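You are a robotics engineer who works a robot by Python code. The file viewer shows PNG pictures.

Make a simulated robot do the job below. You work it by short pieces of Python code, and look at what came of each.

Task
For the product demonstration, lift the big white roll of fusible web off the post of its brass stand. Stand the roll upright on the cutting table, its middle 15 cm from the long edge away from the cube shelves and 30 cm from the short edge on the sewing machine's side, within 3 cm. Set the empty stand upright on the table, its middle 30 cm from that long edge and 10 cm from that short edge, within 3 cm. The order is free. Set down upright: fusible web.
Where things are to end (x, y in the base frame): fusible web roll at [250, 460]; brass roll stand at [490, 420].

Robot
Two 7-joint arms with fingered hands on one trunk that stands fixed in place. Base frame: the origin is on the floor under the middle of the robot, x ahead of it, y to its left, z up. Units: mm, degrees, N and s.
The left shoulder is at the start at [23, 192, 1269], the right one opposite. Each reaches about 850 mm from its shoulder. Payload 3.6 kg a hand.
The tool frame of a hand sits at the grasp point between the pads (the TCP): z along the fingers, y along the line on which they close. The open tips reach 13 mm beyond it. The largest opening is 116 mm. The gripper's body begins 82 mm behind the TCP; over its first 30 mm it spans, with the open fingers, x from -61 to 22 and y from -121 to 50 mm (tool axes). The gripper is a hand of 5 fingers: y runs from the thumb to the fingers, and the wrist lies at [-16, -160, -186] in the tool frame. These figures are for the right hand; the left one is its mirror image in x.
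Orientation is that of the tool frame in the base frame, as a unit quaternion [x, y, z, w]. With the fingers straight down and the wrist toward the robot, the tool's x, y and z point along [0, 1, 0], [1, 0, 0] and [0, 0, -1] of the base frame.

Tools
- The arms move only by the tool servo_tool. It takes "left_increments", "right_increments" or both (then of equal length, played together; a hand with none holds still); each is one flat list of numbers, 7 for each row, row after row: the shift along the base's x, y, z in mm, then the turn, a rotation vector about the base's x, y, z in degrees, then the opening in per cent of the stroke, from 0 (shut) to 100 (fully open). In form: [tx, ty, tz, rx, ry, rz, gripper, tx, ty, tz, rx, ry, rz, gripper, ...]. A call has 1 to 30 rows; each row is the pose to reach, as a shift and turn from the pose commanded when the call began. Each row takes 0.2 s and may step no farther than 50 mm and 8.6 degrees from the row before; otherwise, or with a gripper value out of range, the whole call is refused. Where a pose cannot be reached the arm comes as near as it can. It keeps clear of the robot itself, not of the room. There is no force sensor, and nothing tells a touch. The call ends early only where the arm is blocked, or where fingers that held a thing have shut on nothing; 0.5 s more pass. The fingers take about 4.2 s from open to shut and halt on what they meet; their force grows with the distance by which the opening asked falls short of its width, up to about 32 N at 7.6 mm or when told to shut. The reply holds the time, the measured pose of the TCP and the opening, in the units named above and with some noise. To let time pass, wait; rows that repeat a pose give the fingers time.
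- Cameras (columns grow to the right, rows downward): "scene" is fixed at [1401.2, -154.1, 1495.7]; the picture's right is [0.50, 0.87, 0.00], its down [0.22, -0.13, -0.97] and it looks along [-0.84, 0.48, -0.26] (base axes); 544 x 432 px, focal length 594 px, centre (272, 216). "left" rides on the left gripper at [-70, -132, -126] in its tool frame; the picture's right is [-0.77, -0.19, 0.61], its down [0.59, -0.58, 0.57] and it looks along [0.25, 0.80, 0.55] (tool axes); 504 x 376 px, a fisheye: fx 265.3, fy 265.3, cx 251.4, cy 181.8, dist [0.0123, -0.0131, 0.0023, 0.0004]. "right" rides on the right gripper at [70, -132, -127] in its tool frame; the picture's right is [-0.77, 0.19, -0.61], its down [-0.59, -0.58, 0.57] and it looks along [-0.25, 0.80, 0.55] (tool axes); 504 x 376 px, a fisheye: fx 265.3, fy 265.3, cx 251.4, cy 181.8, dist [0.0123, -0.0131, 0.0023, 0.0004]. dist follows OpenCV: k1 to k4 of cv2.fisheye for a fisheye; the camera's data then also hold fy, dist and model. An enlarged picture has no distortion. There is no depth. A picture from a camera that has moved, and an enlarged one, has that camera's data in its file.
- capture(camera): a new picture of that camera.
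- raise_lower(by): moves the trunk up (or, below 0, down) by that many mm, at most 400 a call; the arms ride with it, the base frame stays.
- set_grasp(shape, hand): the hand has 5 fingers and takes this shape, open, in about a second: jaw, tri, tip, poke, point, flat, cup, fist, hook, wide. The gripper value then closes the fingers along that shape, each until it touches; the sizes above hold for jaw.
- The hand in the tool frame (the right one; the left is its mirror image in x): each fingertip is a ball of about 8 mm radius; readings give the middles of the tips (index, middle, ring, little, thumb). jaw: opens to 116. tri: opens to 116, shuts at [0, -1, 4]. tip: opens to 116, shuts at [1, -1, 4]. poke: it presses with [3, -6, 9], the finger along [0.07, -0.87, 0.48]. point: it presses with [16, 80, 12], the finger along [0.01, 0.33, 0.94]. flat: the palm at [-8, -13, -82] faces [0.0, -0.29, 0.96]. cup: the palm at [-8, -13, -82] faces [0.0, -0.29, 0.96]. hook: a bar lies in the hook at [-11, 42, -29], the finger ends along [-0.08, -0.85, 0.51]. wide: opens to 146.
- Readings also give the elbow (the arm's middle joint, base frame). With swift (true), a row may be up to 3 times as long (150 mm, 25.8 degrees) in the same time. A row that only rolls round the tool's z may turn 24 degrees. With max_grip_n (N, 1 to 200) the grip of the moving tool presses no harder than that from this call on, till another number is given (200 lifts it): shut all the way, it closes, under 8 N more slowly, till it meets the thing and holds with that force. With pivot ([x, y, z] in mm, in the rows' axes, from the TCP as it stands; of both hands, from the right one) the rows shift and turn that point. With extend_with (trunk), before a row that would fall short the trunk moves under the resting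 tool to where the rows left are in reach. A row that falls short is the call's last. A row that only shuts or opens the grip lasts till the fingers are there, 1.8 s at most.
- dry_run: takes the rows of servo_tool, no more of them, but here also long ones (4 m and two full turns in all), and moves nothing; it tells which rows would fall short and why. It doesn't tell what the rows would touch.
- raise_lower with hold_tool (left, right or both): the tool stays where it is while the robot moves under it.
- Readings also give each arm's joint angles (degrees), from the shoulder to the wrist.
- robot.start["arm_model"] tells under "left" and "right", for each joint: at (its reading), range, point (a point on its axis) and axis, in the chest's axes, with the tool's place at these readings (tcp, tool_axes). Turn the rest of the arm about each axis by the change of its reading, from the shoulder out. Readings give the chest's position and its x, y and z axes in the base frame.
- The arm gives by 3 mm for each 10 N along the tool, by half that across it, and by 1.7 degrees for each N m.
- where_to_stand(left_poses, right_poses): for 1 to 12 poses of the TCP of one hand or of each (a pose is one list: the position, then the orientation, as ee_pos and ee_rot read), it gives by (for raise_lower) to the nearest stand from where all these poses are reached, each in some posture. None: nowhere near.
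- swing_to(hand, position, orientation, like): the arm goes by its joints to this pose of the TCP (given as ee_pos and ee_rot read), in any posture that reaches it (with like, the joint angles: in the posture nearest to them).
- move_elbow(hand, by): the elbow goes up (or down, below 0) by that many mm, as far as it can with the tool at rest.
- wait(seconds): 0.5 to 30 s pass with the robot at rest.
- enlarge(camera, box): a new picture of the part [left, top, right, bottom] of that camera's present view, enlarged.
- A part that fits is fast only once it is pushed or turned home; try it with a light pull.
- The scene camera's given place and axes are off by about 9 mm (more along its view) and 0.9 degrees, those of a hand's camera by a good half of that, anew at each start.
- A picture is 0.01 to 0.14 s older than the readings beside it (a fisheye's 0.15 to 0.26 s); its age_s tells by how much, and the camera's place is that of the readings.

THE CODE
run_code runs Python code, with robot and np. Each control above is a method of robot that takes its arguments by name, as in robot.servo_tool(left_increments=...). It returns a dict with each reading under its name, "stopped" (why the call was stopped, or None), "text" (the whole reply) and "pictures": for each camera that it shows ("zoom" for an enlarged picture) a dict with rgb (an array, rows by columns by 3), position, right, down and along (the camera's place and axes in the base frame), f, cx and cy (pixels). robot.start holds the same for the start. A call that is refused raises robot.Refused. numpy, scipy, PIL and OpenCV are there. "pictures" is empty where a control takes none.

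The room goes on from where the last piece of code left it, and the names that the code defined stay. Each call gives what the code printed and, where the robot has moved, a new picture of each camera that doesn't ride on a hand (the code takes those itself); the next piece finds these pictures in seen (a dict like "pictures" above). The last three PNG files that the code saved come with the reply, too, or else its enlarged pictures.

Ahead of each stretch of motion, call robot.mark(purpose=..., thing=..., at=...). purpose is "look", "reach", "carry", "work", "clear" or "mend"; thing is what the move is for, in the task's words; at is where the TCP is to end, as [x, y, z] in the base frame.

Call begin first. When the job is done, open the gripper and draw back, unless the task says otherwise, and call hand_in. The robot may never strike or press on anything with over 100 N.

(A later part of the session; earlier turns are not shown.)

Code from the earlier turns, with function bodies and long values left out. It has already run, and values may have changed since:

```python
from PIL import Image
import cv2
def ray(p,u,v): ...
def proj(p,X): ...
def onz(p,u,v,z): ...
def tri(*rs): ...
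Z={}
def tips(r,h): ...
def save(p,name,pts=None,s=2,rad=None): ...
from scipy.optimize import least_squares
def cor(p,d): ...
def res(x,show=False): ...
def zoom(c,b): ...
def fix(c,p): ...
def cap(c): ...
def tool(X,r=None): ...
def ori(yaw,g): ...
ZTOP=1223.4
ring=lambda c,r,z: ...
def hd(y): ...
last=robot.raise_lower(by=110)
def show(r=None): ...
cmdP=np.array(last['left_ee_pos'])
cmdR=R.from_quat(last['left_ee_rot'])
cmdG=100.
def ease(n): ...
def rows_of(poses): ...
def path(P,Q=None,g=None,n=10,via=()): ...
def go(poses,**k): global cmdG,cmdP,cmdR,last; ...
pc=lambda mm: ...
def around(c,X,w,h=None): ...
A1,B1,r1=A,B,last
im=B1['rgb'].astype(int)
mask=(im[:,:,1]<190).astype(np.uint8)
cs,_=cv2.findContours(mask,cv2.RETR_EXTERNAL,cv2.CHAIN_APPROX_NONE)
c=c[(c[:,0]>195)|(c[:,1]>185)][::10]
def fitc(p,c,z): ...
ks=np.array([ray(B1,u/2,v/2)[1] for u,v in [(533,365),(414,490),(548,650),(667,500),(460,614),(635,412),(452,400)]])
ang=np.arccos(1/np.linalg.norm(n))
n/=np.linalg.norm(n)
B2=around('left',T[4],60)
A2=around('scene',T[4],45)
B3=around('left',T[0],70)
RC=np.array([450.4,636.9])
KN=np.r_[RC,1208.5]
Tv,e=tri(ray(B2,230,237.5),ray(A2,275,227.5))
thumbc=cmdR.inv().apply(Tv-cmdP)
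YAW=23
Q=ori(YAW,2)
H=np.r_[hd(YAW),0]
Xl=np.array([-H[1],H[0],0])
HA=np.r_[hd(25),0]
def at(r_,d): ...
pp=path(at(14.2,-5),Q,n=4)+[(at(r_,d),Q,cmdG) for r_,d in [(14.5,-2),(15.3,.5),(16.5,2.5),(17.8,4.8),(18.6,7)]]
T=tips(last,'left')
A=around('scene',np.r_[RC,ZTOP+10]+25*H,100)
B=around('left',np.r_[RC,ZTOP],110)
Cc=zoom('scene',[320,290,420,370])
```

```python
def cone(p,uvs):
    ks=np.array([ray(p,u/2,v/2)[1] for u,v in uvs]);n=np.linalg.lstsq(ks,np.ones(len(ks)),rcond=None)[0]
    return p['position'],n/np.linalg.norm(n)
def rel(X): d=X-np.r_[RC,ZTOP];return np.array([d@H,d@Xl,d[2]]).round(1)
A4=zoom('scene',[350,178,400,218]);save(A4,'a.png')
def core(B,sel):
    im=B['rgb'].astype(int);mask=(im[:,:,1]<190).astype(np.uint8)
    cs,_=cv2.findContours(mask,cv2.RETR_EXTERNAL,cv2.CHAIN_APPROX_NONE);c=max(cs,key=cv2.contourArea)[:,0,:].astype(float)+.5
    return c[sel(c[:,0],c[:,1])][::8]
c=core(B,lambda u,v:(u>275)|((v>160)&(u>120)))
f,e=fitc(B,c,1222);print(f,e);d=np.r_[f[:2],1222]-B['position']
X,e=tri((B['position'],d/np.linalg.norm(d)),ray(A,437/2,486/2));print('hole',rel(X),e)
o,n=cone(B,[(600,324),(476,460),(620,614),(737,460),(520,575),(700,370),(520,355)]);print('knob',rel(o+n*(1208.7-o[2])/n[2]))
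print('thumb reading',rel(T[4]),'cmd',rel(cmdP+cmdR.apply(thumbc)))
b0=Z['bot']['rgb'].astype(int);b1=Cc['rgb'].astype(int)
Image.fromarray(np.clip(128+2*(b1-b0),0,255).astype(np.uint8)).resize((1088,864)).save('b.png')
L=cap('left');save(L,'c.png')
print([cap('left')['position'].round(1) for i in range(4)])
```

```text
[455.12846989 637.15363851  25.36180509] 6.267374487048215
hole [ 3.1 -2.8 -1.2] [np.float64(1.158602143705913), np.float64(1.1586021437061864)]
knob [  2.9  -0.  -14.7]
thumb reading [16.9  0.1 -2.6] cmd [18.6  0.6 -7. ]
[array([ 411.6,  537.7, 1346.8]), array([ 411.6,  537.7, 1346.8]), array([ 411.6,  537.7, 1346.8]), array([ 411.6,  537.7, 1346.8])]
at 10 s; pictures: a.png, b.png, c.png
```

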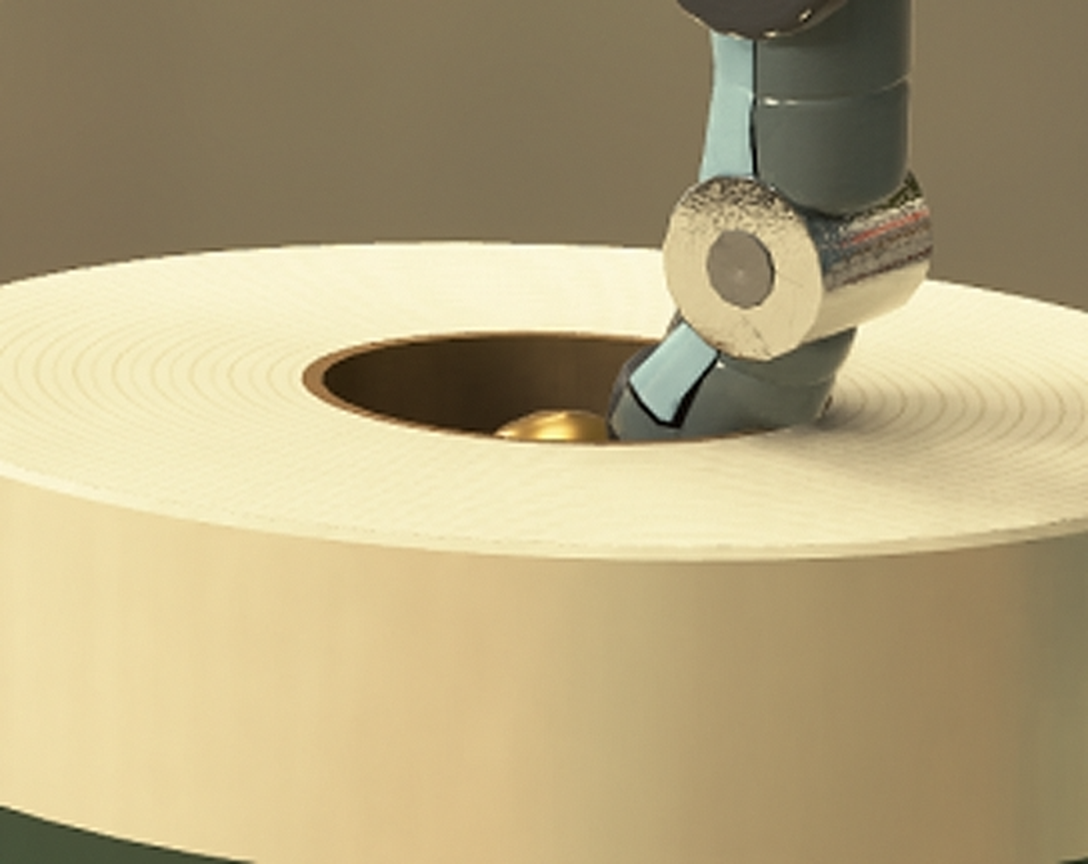

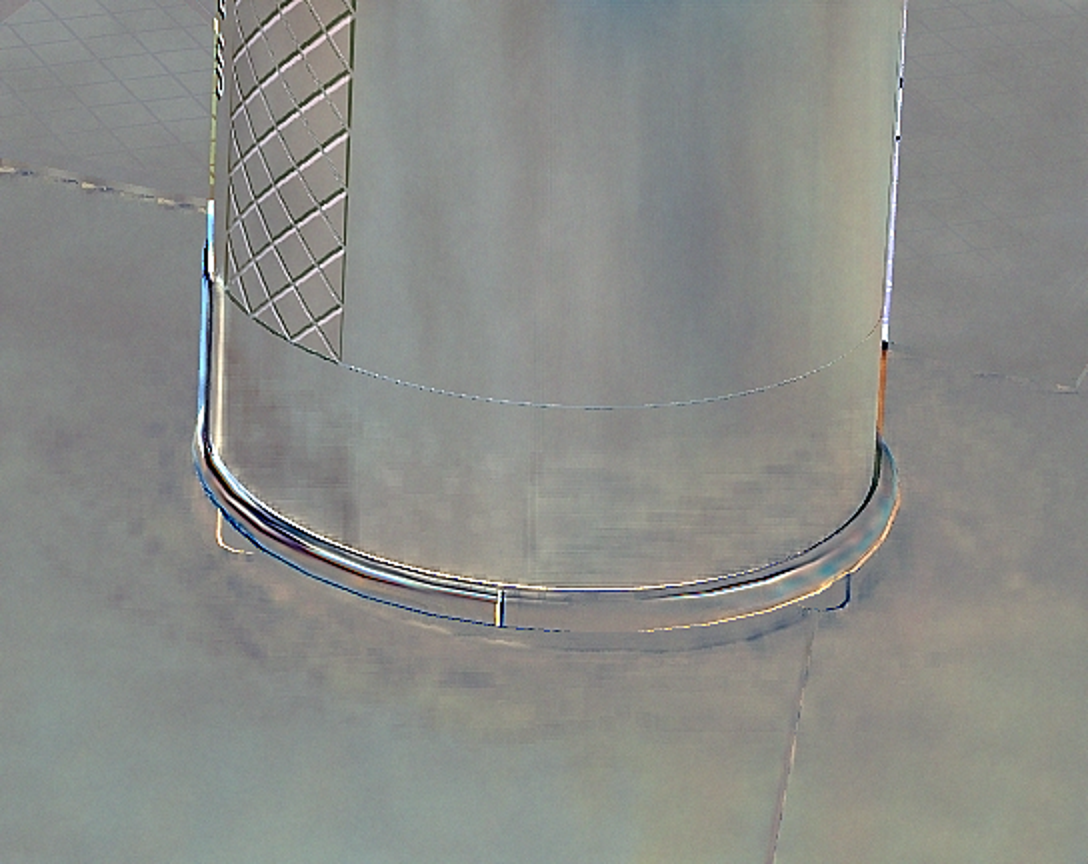

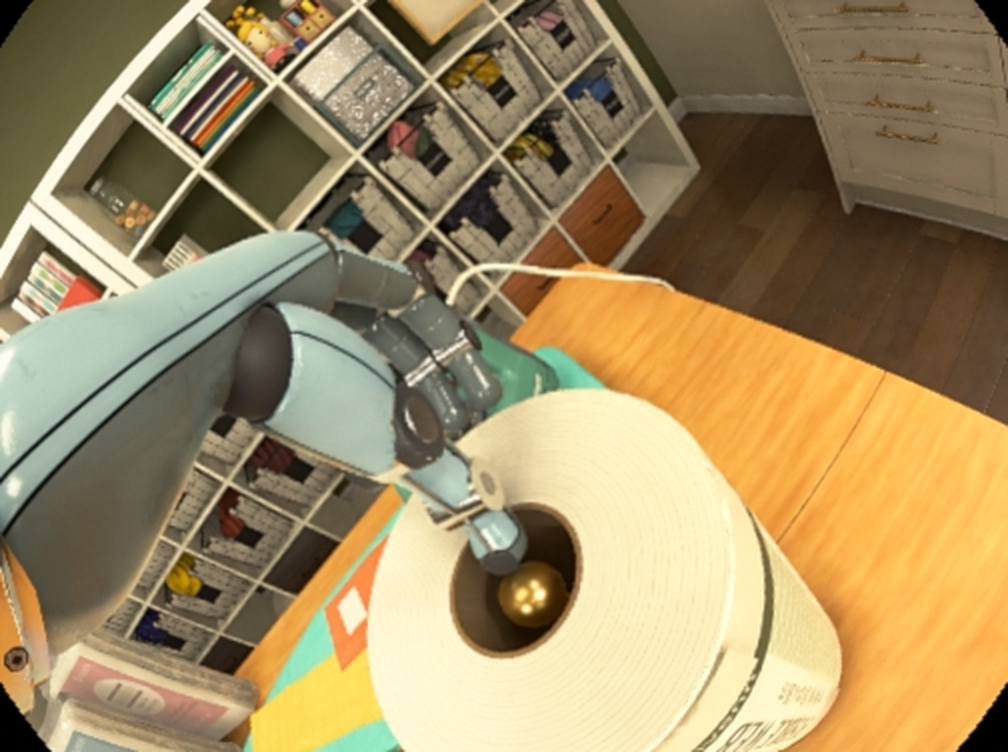

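```python
go([(at(r_,d),Q,cmdG) for r_,d in [(18.6,4),(19,2.2),(20.5,2.2),(22,2.5),(23.3,3)]])
def look():
    global T,A,B,Cc
    T=tips(last,'left');print('tips rel',[rel(x).tolist() for x in T])
    A=zoom('scene',[335,160,435,240]);save(A,'a.png')
    B=around('left',T[4]-12*H,120);save(B,'b.png',np.r_[ring(RC,23.2,ZTOP),[KN],T])
    Cc=zoom('scene',[320,290,420,370]);save(Cc,'c.png')
look()
```

```text
t 10.9 stopped None pos [505.4, 661.2, 1226.1] rot [0.55, 0.835, -0.014, -0.012] open 56.4
 tips [[-8.4, 36.1, 5.3], [10.3, 35.8, 4.9], [26.6, 36.6, -0.9], [44.2, 39.1, -15.7], [-0.1, -37.9, 5.5]]
 q [20.8, 84.5, -3.2, 65.3, 75.3, -56.8, 5.2] elbow [102.9, 497.4, 1356.4] chest [3.1, 0.7, 1374.0] [-569.0, 193.0]
 cmd [ 507.5  661.5 1223.8] rot err [0.21 0.19 0.25]
tips rel [[96.0, -7.3, -4.0], [95.7, 11.4, -3.5], [96.6, 27.6, 2.4], [99.6, 45.2, 17.2], [22.0, 0.6, -1.4]]
at 11 s; pictures: scene, a.png, b.png, c.png
```

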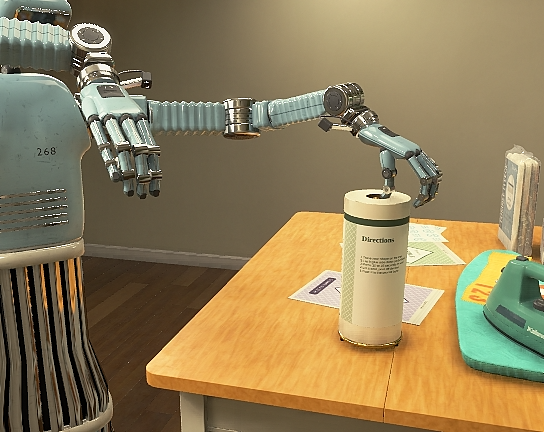

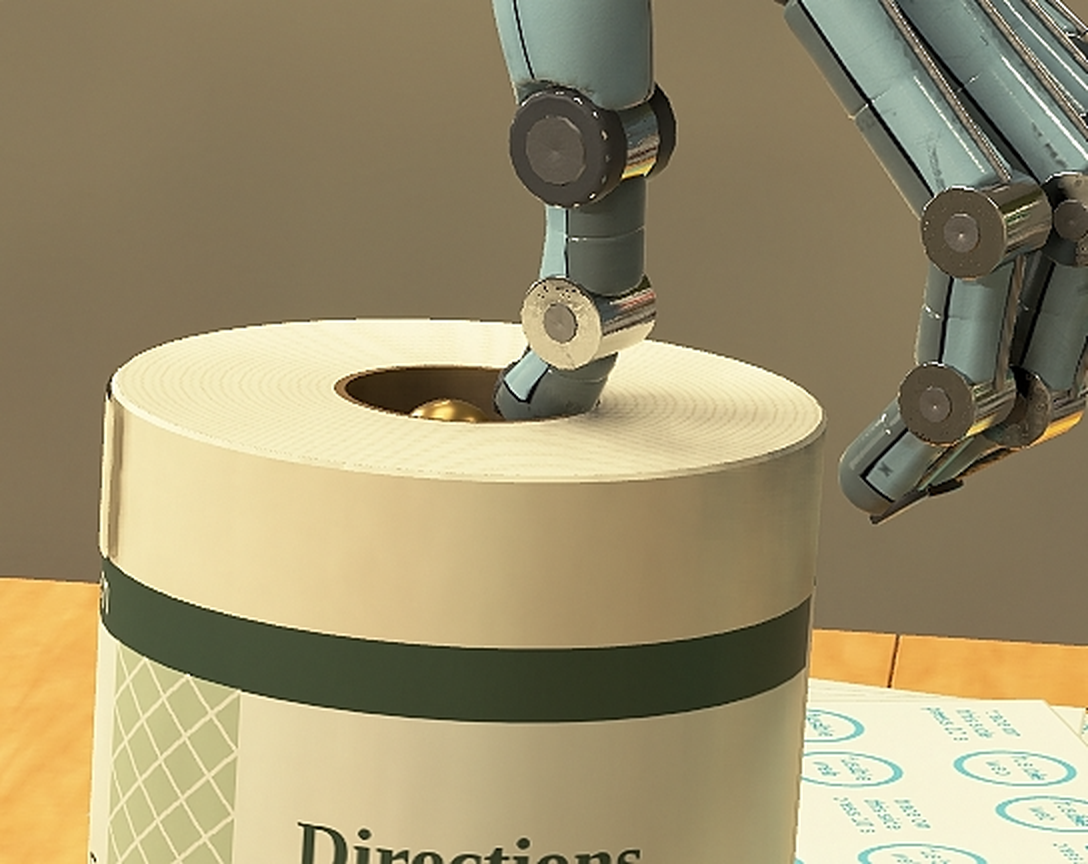

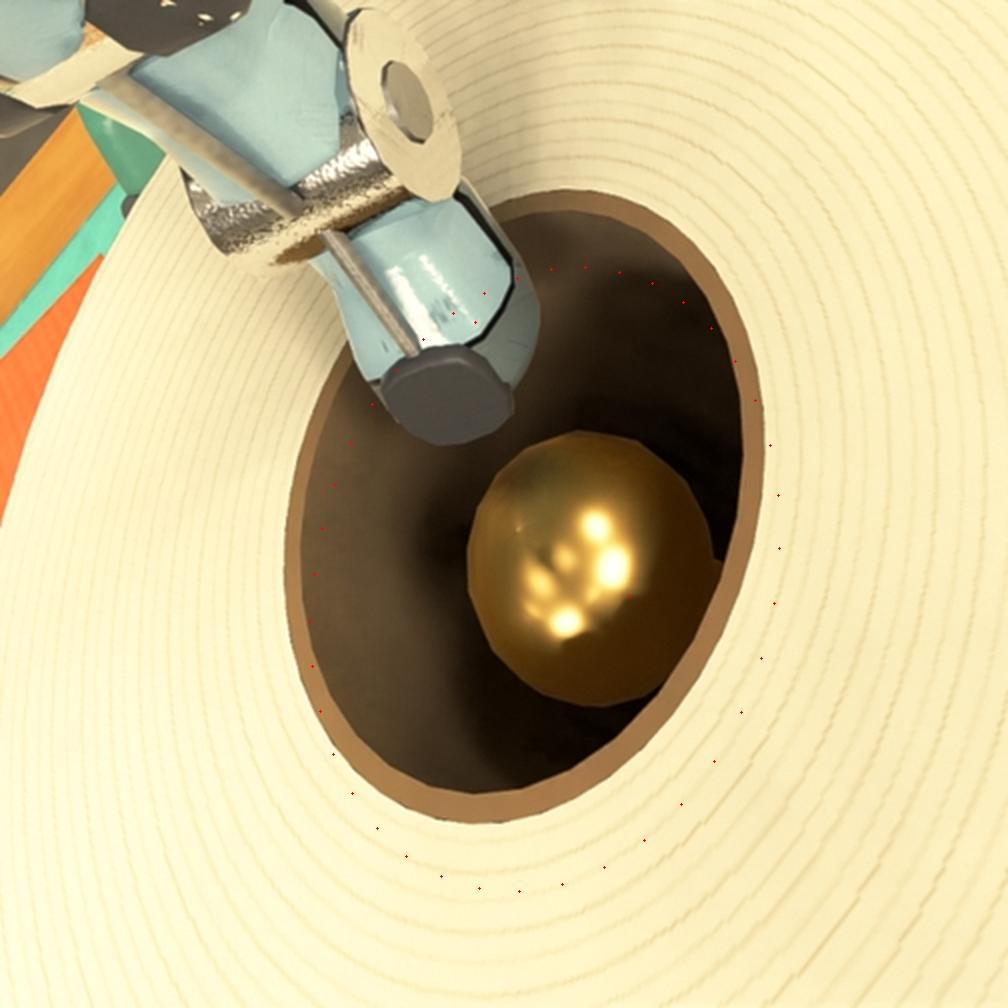

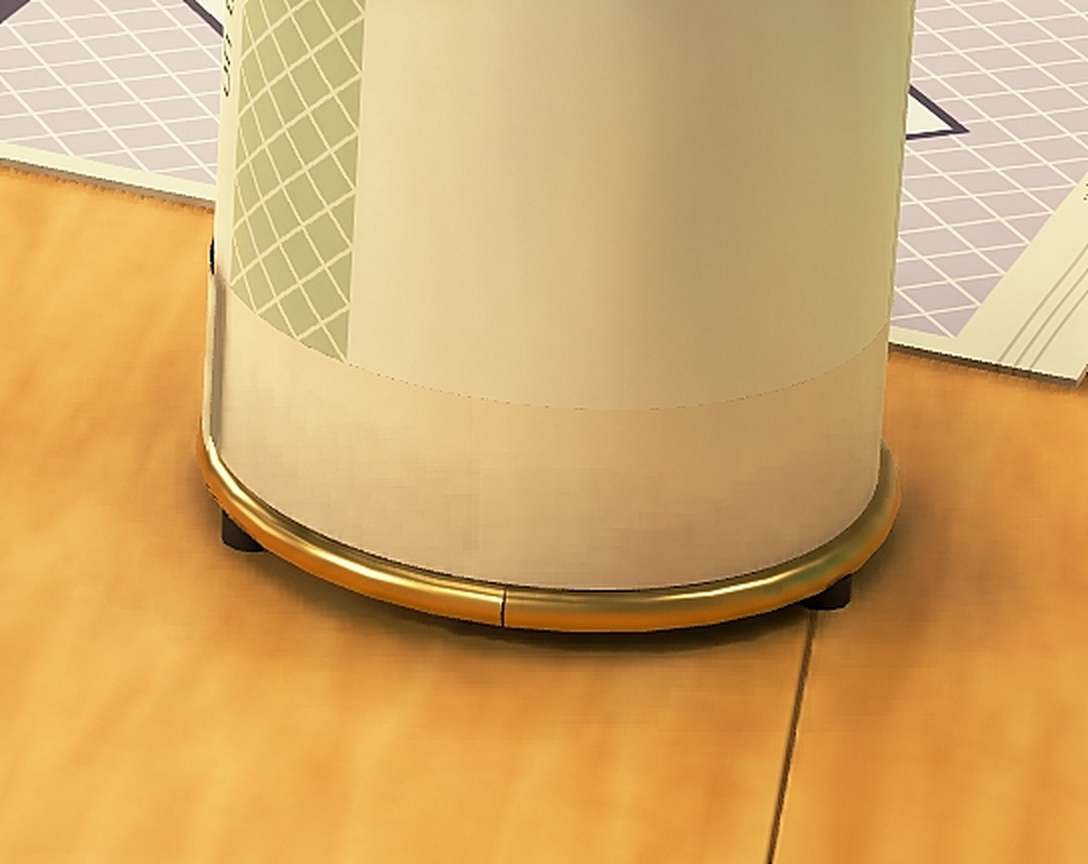

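```python
def hole(B,uvs,A,uv):
    f,e=fitc(B,np.array(uvs)/2,1222);d=np.r_[f[:2],1222]-B['position']
    X,e2=tri((B['position'],d/np.linalg.norm(d)),ray(A,uv[0]/2,uv[1]/2));print('hole',rel(X),np.round(e2,1),f.round(1),round(e,2));return X
hole(B,[(570,189),(766,430),(480,823),(285,570),(700,250),(670,720),(340,750),(310,430)],A,(467,393))
o,n=cone(B,[(585,430),(467,560),(600,706),(712,550),(505,665),(680,475),(510,460)]);print('knob',rel(o+n*(1208.7-o[2])/n[2]))
X,e=tri((o,n),ray(A,447/2,(399+56)/2));print(rel(X),e)
X,e=tri(cone(B1,[(533,365),(414,490),(548,650),(667,500),(460,614),(635,412),(452,400)]),ray(A1,424/2,(550+56)/2));print('before',rel(X),e)
print('thumb',rel(tri(ray(B,445/2,315/2),ray(A,543/2,402/2))[0]))
F1=zoom('scene',[332,322,372,354]);save(F1,'a.png');F2=zoom('scene',[372,322,412,354]);save(F2,'b.png')
b1=Cc['rgb'].astype(int)
Image.fromarray(np.clip(128+2*(b1-b0),0,255).astype(np.uint8)).resize((1088,864)).save('c.png')
```

```text
hole [ 6.1  0.  -1.9] [1.5 1.5] [456.7 640.6  25. ] 0.37
knob [  4.1   2.8 -14.7]
[  2.3   1.2 -14.8] [np.float64(1.972445185482171), np.float64(1.9724451854823308)]
before [ -0.4  -0.3 -15.4] [np.float64(1.0603817452841227), np.float64(1.0603817452842186)]
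thumb [22.1  1.6 -1.3]
at 11 s; pictures: a.png, b.png, c.png
```

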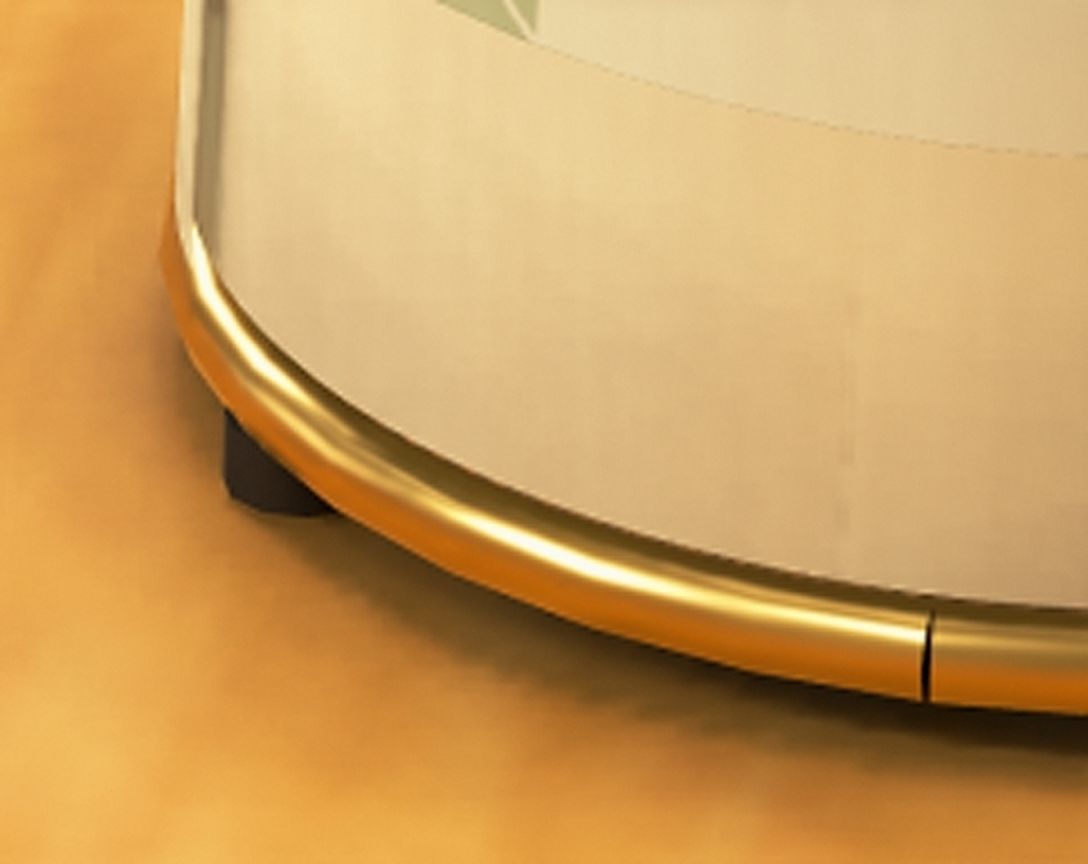

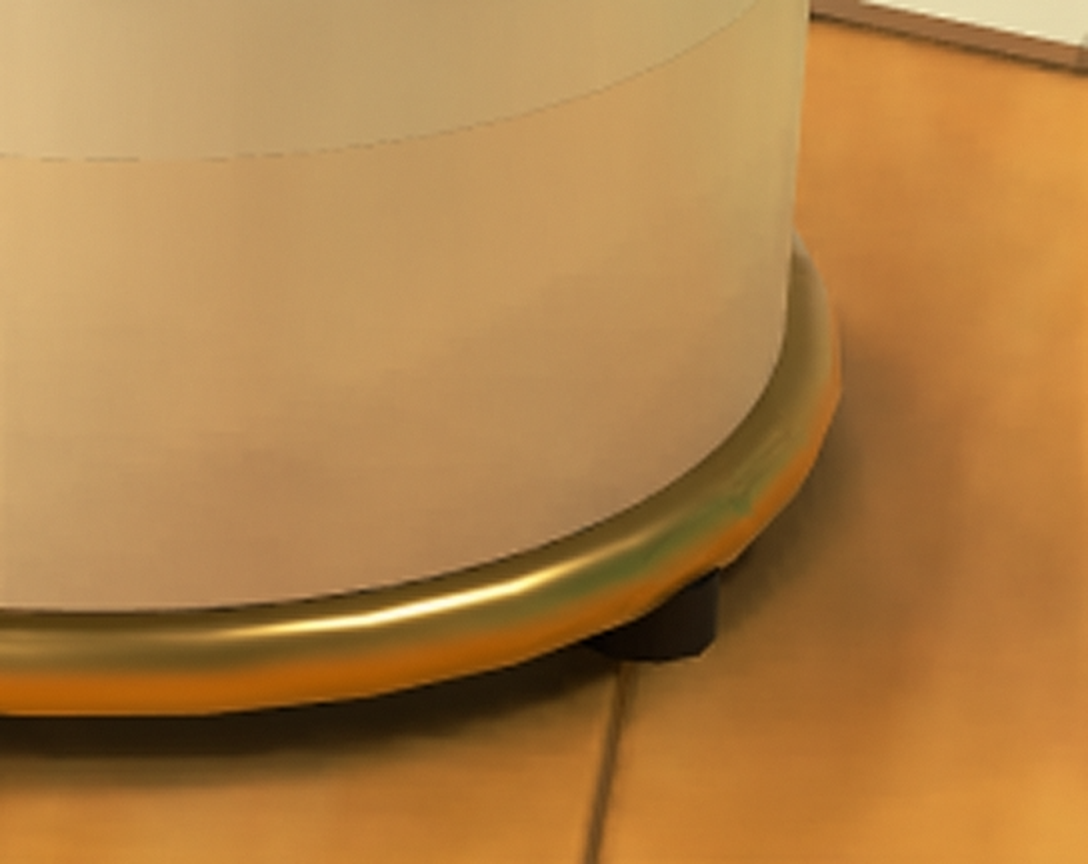

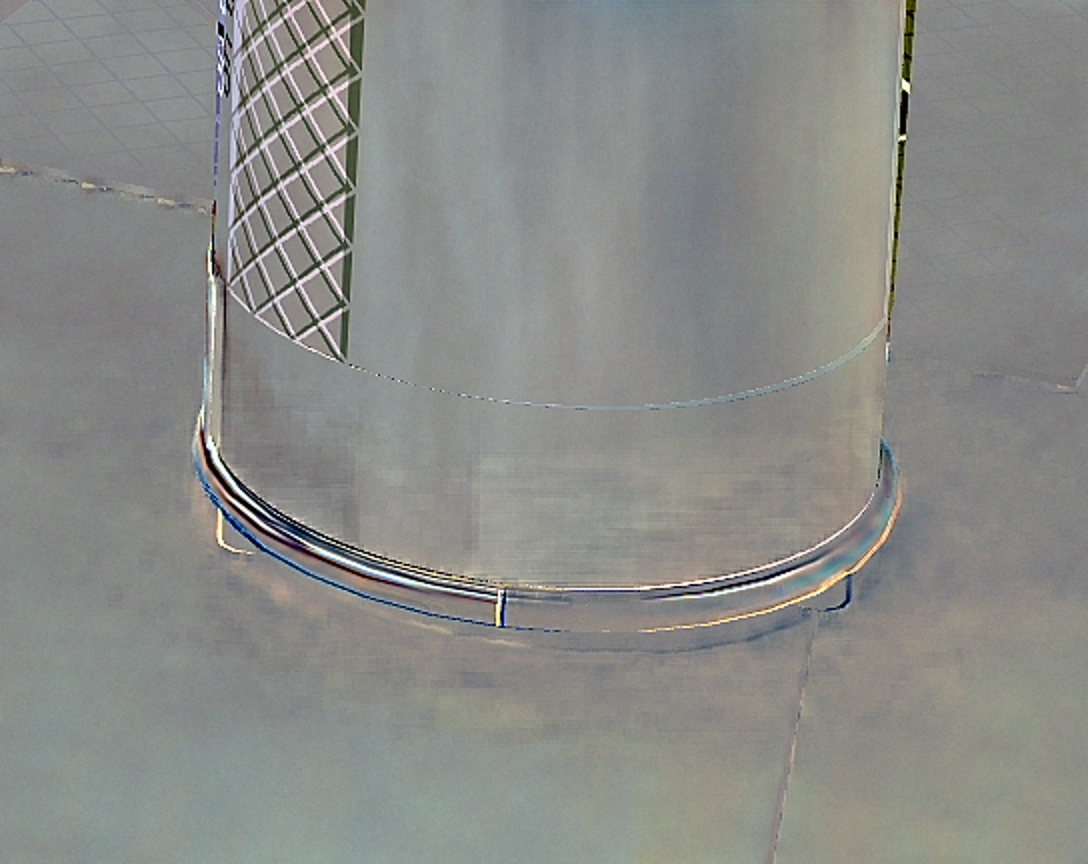

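```python
N1=zoom('scene',[325,170,425,250]);N2=zoom('scene',[135,195,430,430])
def ana(a,b):
    g=lambda x:cv2.cvtColor(np.ascontiguousarray(x),cv2.COLOR_RGB2GRAY)
    return np.stack([g(a),g(b),g(b)],2)
Image.fromarray(ana(Z['top']['rgb'],N1['rgb'])).resize((1088,864),Image.LANCZOS).save('a.png')
Image.fromarray(np.hstack([Z['se']['rgb'][0:300,360:520],N2['rgb'][0:300,360:520]])).resize((1120,1050),Image.LANCZOS).save('b.png')
Image.fromarray(np.hstack([Z['bot']['rgb'][0:330,80:260],Cc['rgb'][0:330,80:260]])).resize((1080,990),Image.LANCZOS).save('c.png')
```

```text
at 11 s; pictures: a.png, b.png, c.png
```

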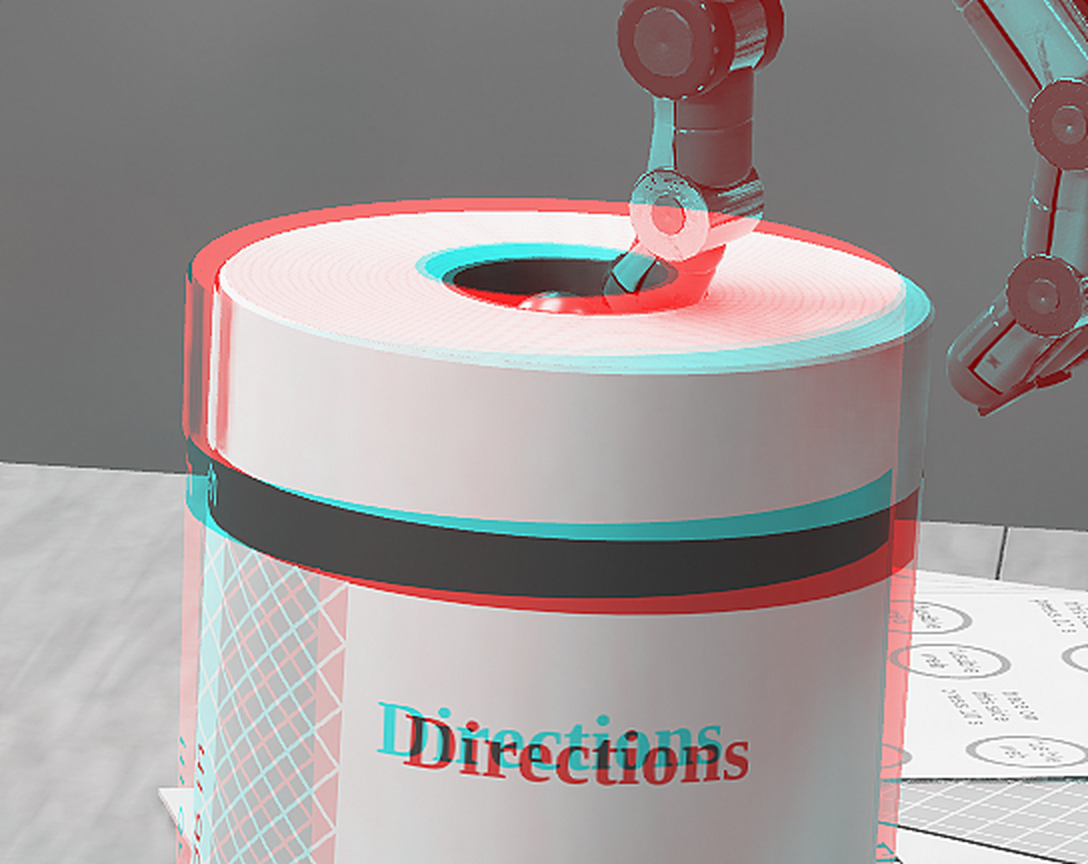

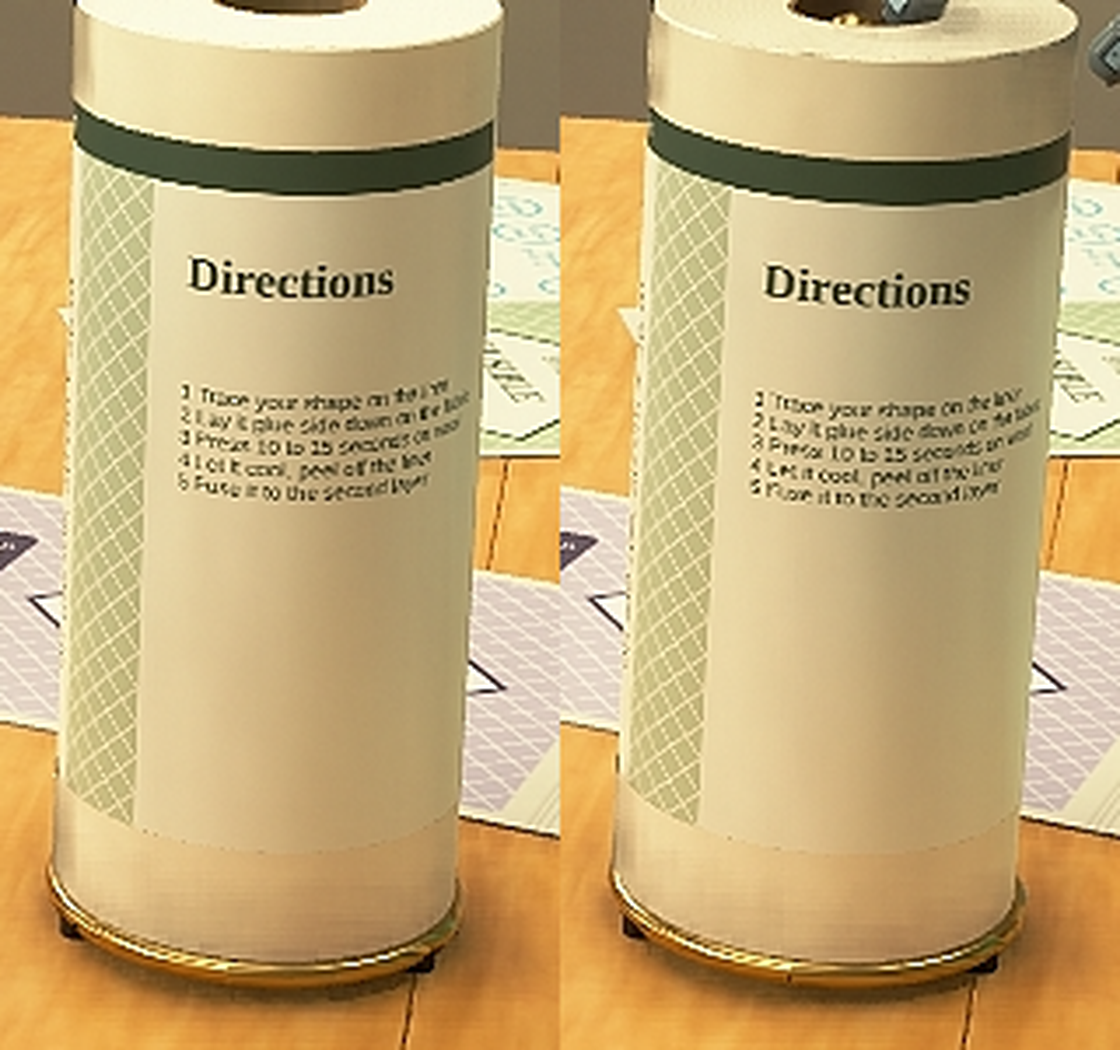

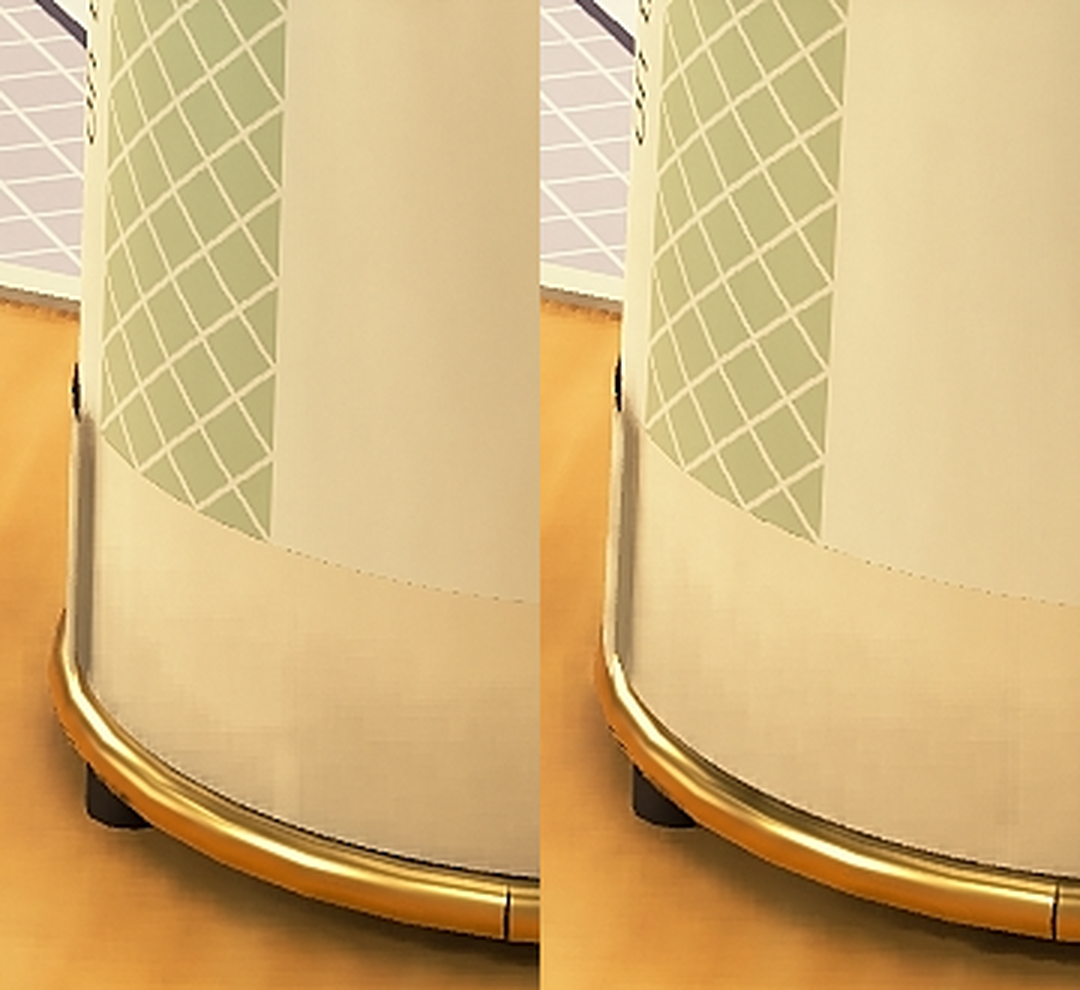

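```python
go([(at(r_,d),Q,cmdG) for r_,d in [(23.8,5),(24.2,8),(24.4,11),(24.4,13.5)]])
look()
```

```text
t 12.0 stopped None pos [506.2, 660.2, 1217.3] rot [0.55, 0.835, -0.014, -0.012] open 56.4
 tips [[-8.4, 36.1, 5.3], [10.3, 35.8, 4.9], [26.6, 36.6, -0.9], [44.2, 39.1, -15.7], [-0.1, -37.9, 5.5]]
 q [20.0, 83.9, -3.2, 65.4, 75.0, -56.0, 5.3] elbow [99.7, 497.6, 1356.8] chest [2.7, 0.2, 1374.0] [-569.0, 193.0]
 cmd [ 508.5  662.  1213.3] rot err [0.21 0.19 0.25]
tips rel [[96.4, -8.6, -12.8], [96.0, 10.1, -12.3], [97.0, 26.4, -6.4], [99.9, 44.0, 8.4], [22.4, -0.6, -10.2]]
at 12 s; pictures: scene, a.png, b.png, c.png
```

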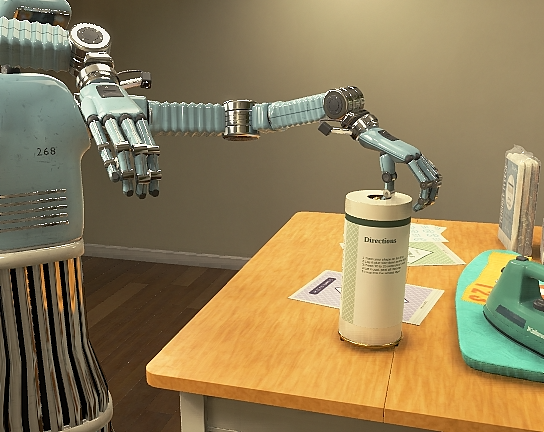

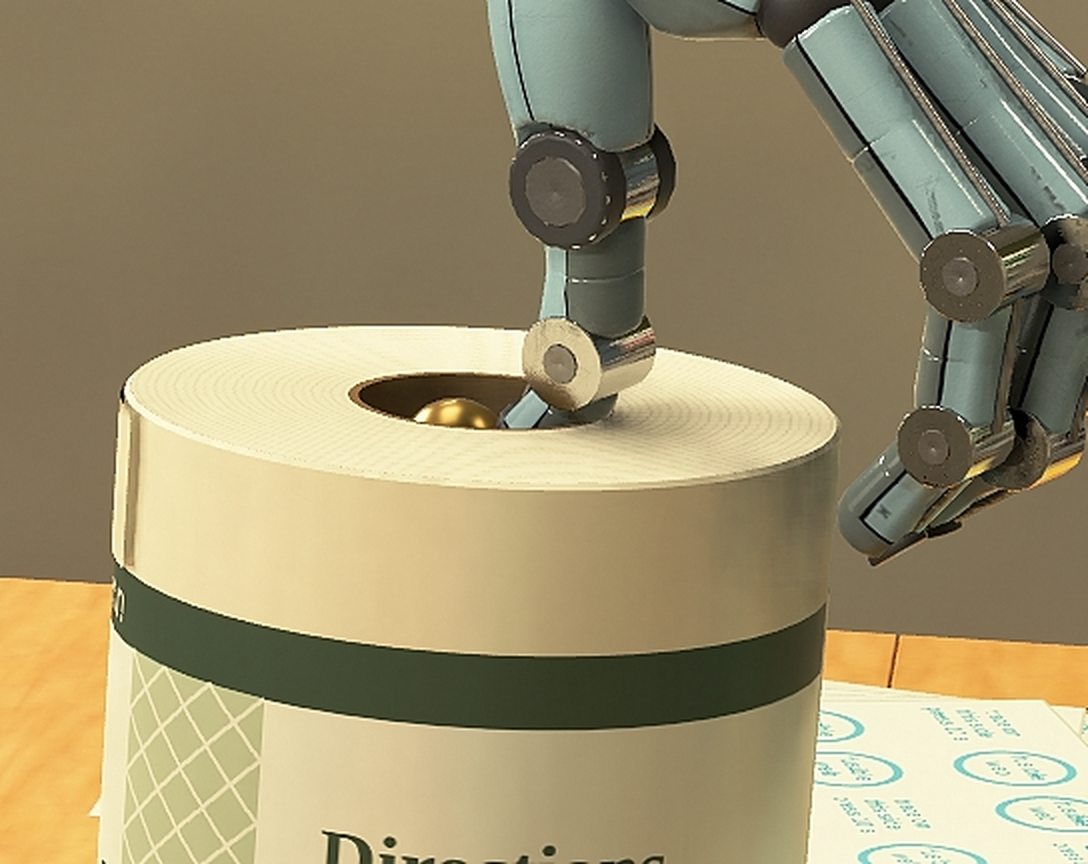

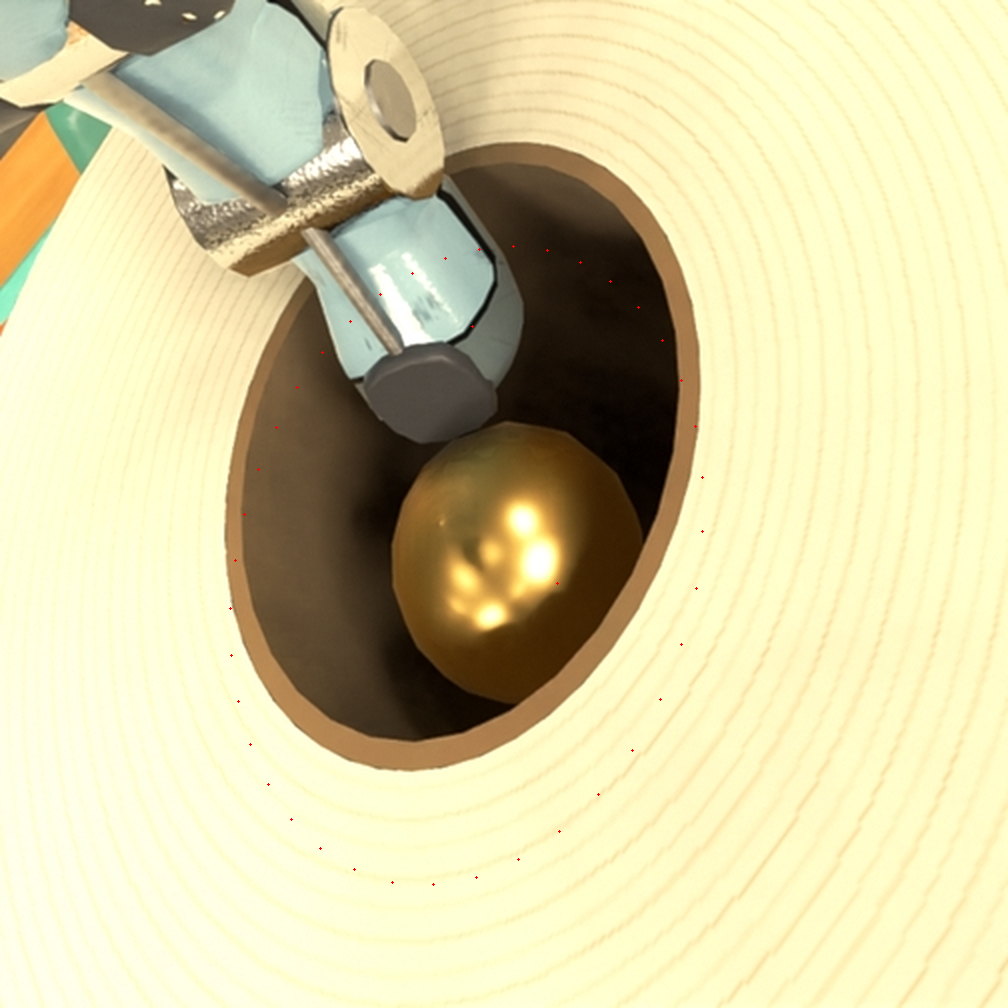

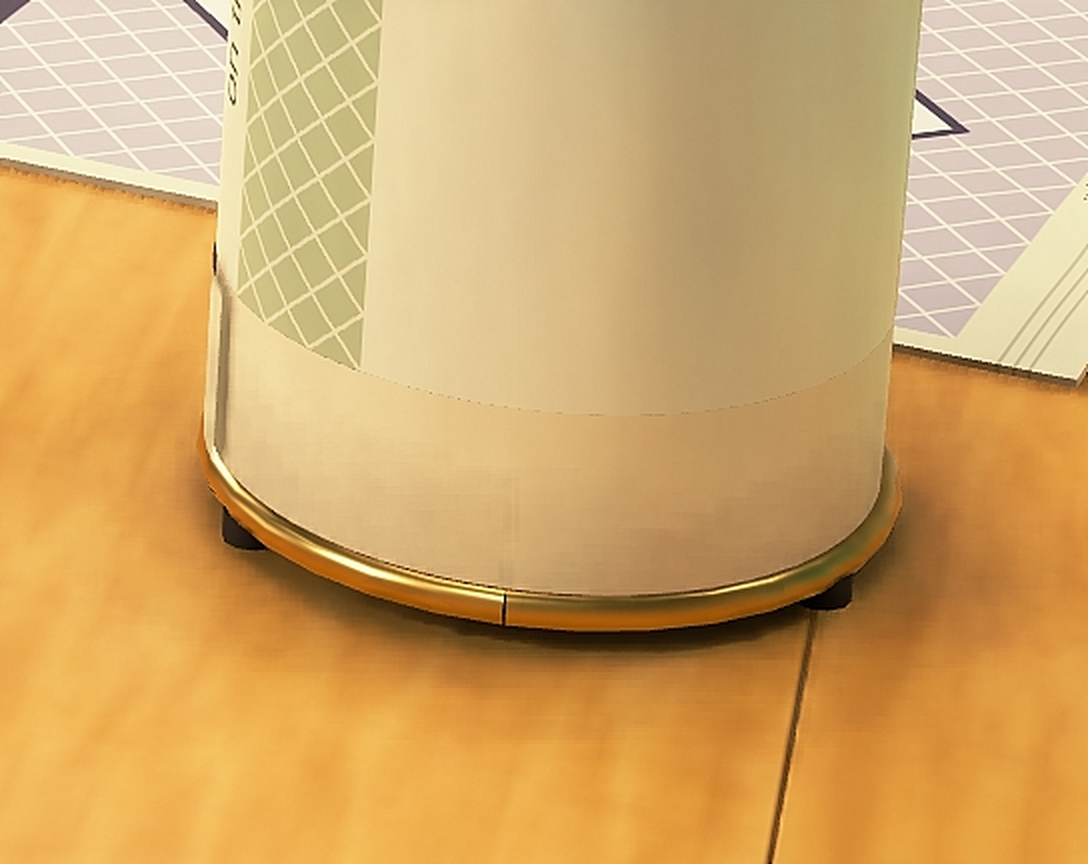

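```python
go([(at(25.4,16.5),Q,cmdG),(at(26.2,19),Q,cmdG),(at(26.2,20),Q,cmdG),(at(23,20),Q,0),(at(22,20),Q,0)]+[(at(22,20),Q,0)]*4)
look()
```

```text
t 14.2 stopped None pos [504.9, 659.4, 1211.5] rot [0.55, 0.835, -0.01, -0.008] open 40.5
 tips [[-9.0, 25.4, 4.4], [9.7, 25.2, 3.7], [26.9, 20.2, 0.3], [43.5, 22.0, -17.2], [0.1, -30.8, 4.9]]
 q [17.8, 83.8, -2.3, 66.6, 74.8, -54.3, 6.2] elbow [96.1, 497.5, 1354.7] chest [3.5, 0.0, 1375.1] [-569.0, 193.0]
 cmd [ 506.3  661.  1206.8] rot err [ 0.34 -0.44  0.25]
tips rel [[84.3, -9.5, -17.0], [84.0, 9.2, -16.2], [79.0, 26.4, -12.7], [81.2, 43.0, 4.8], [28.0, -0.6, -16.0]]
at 14 s; pictures: scene, a.png, b.png, c.png
```

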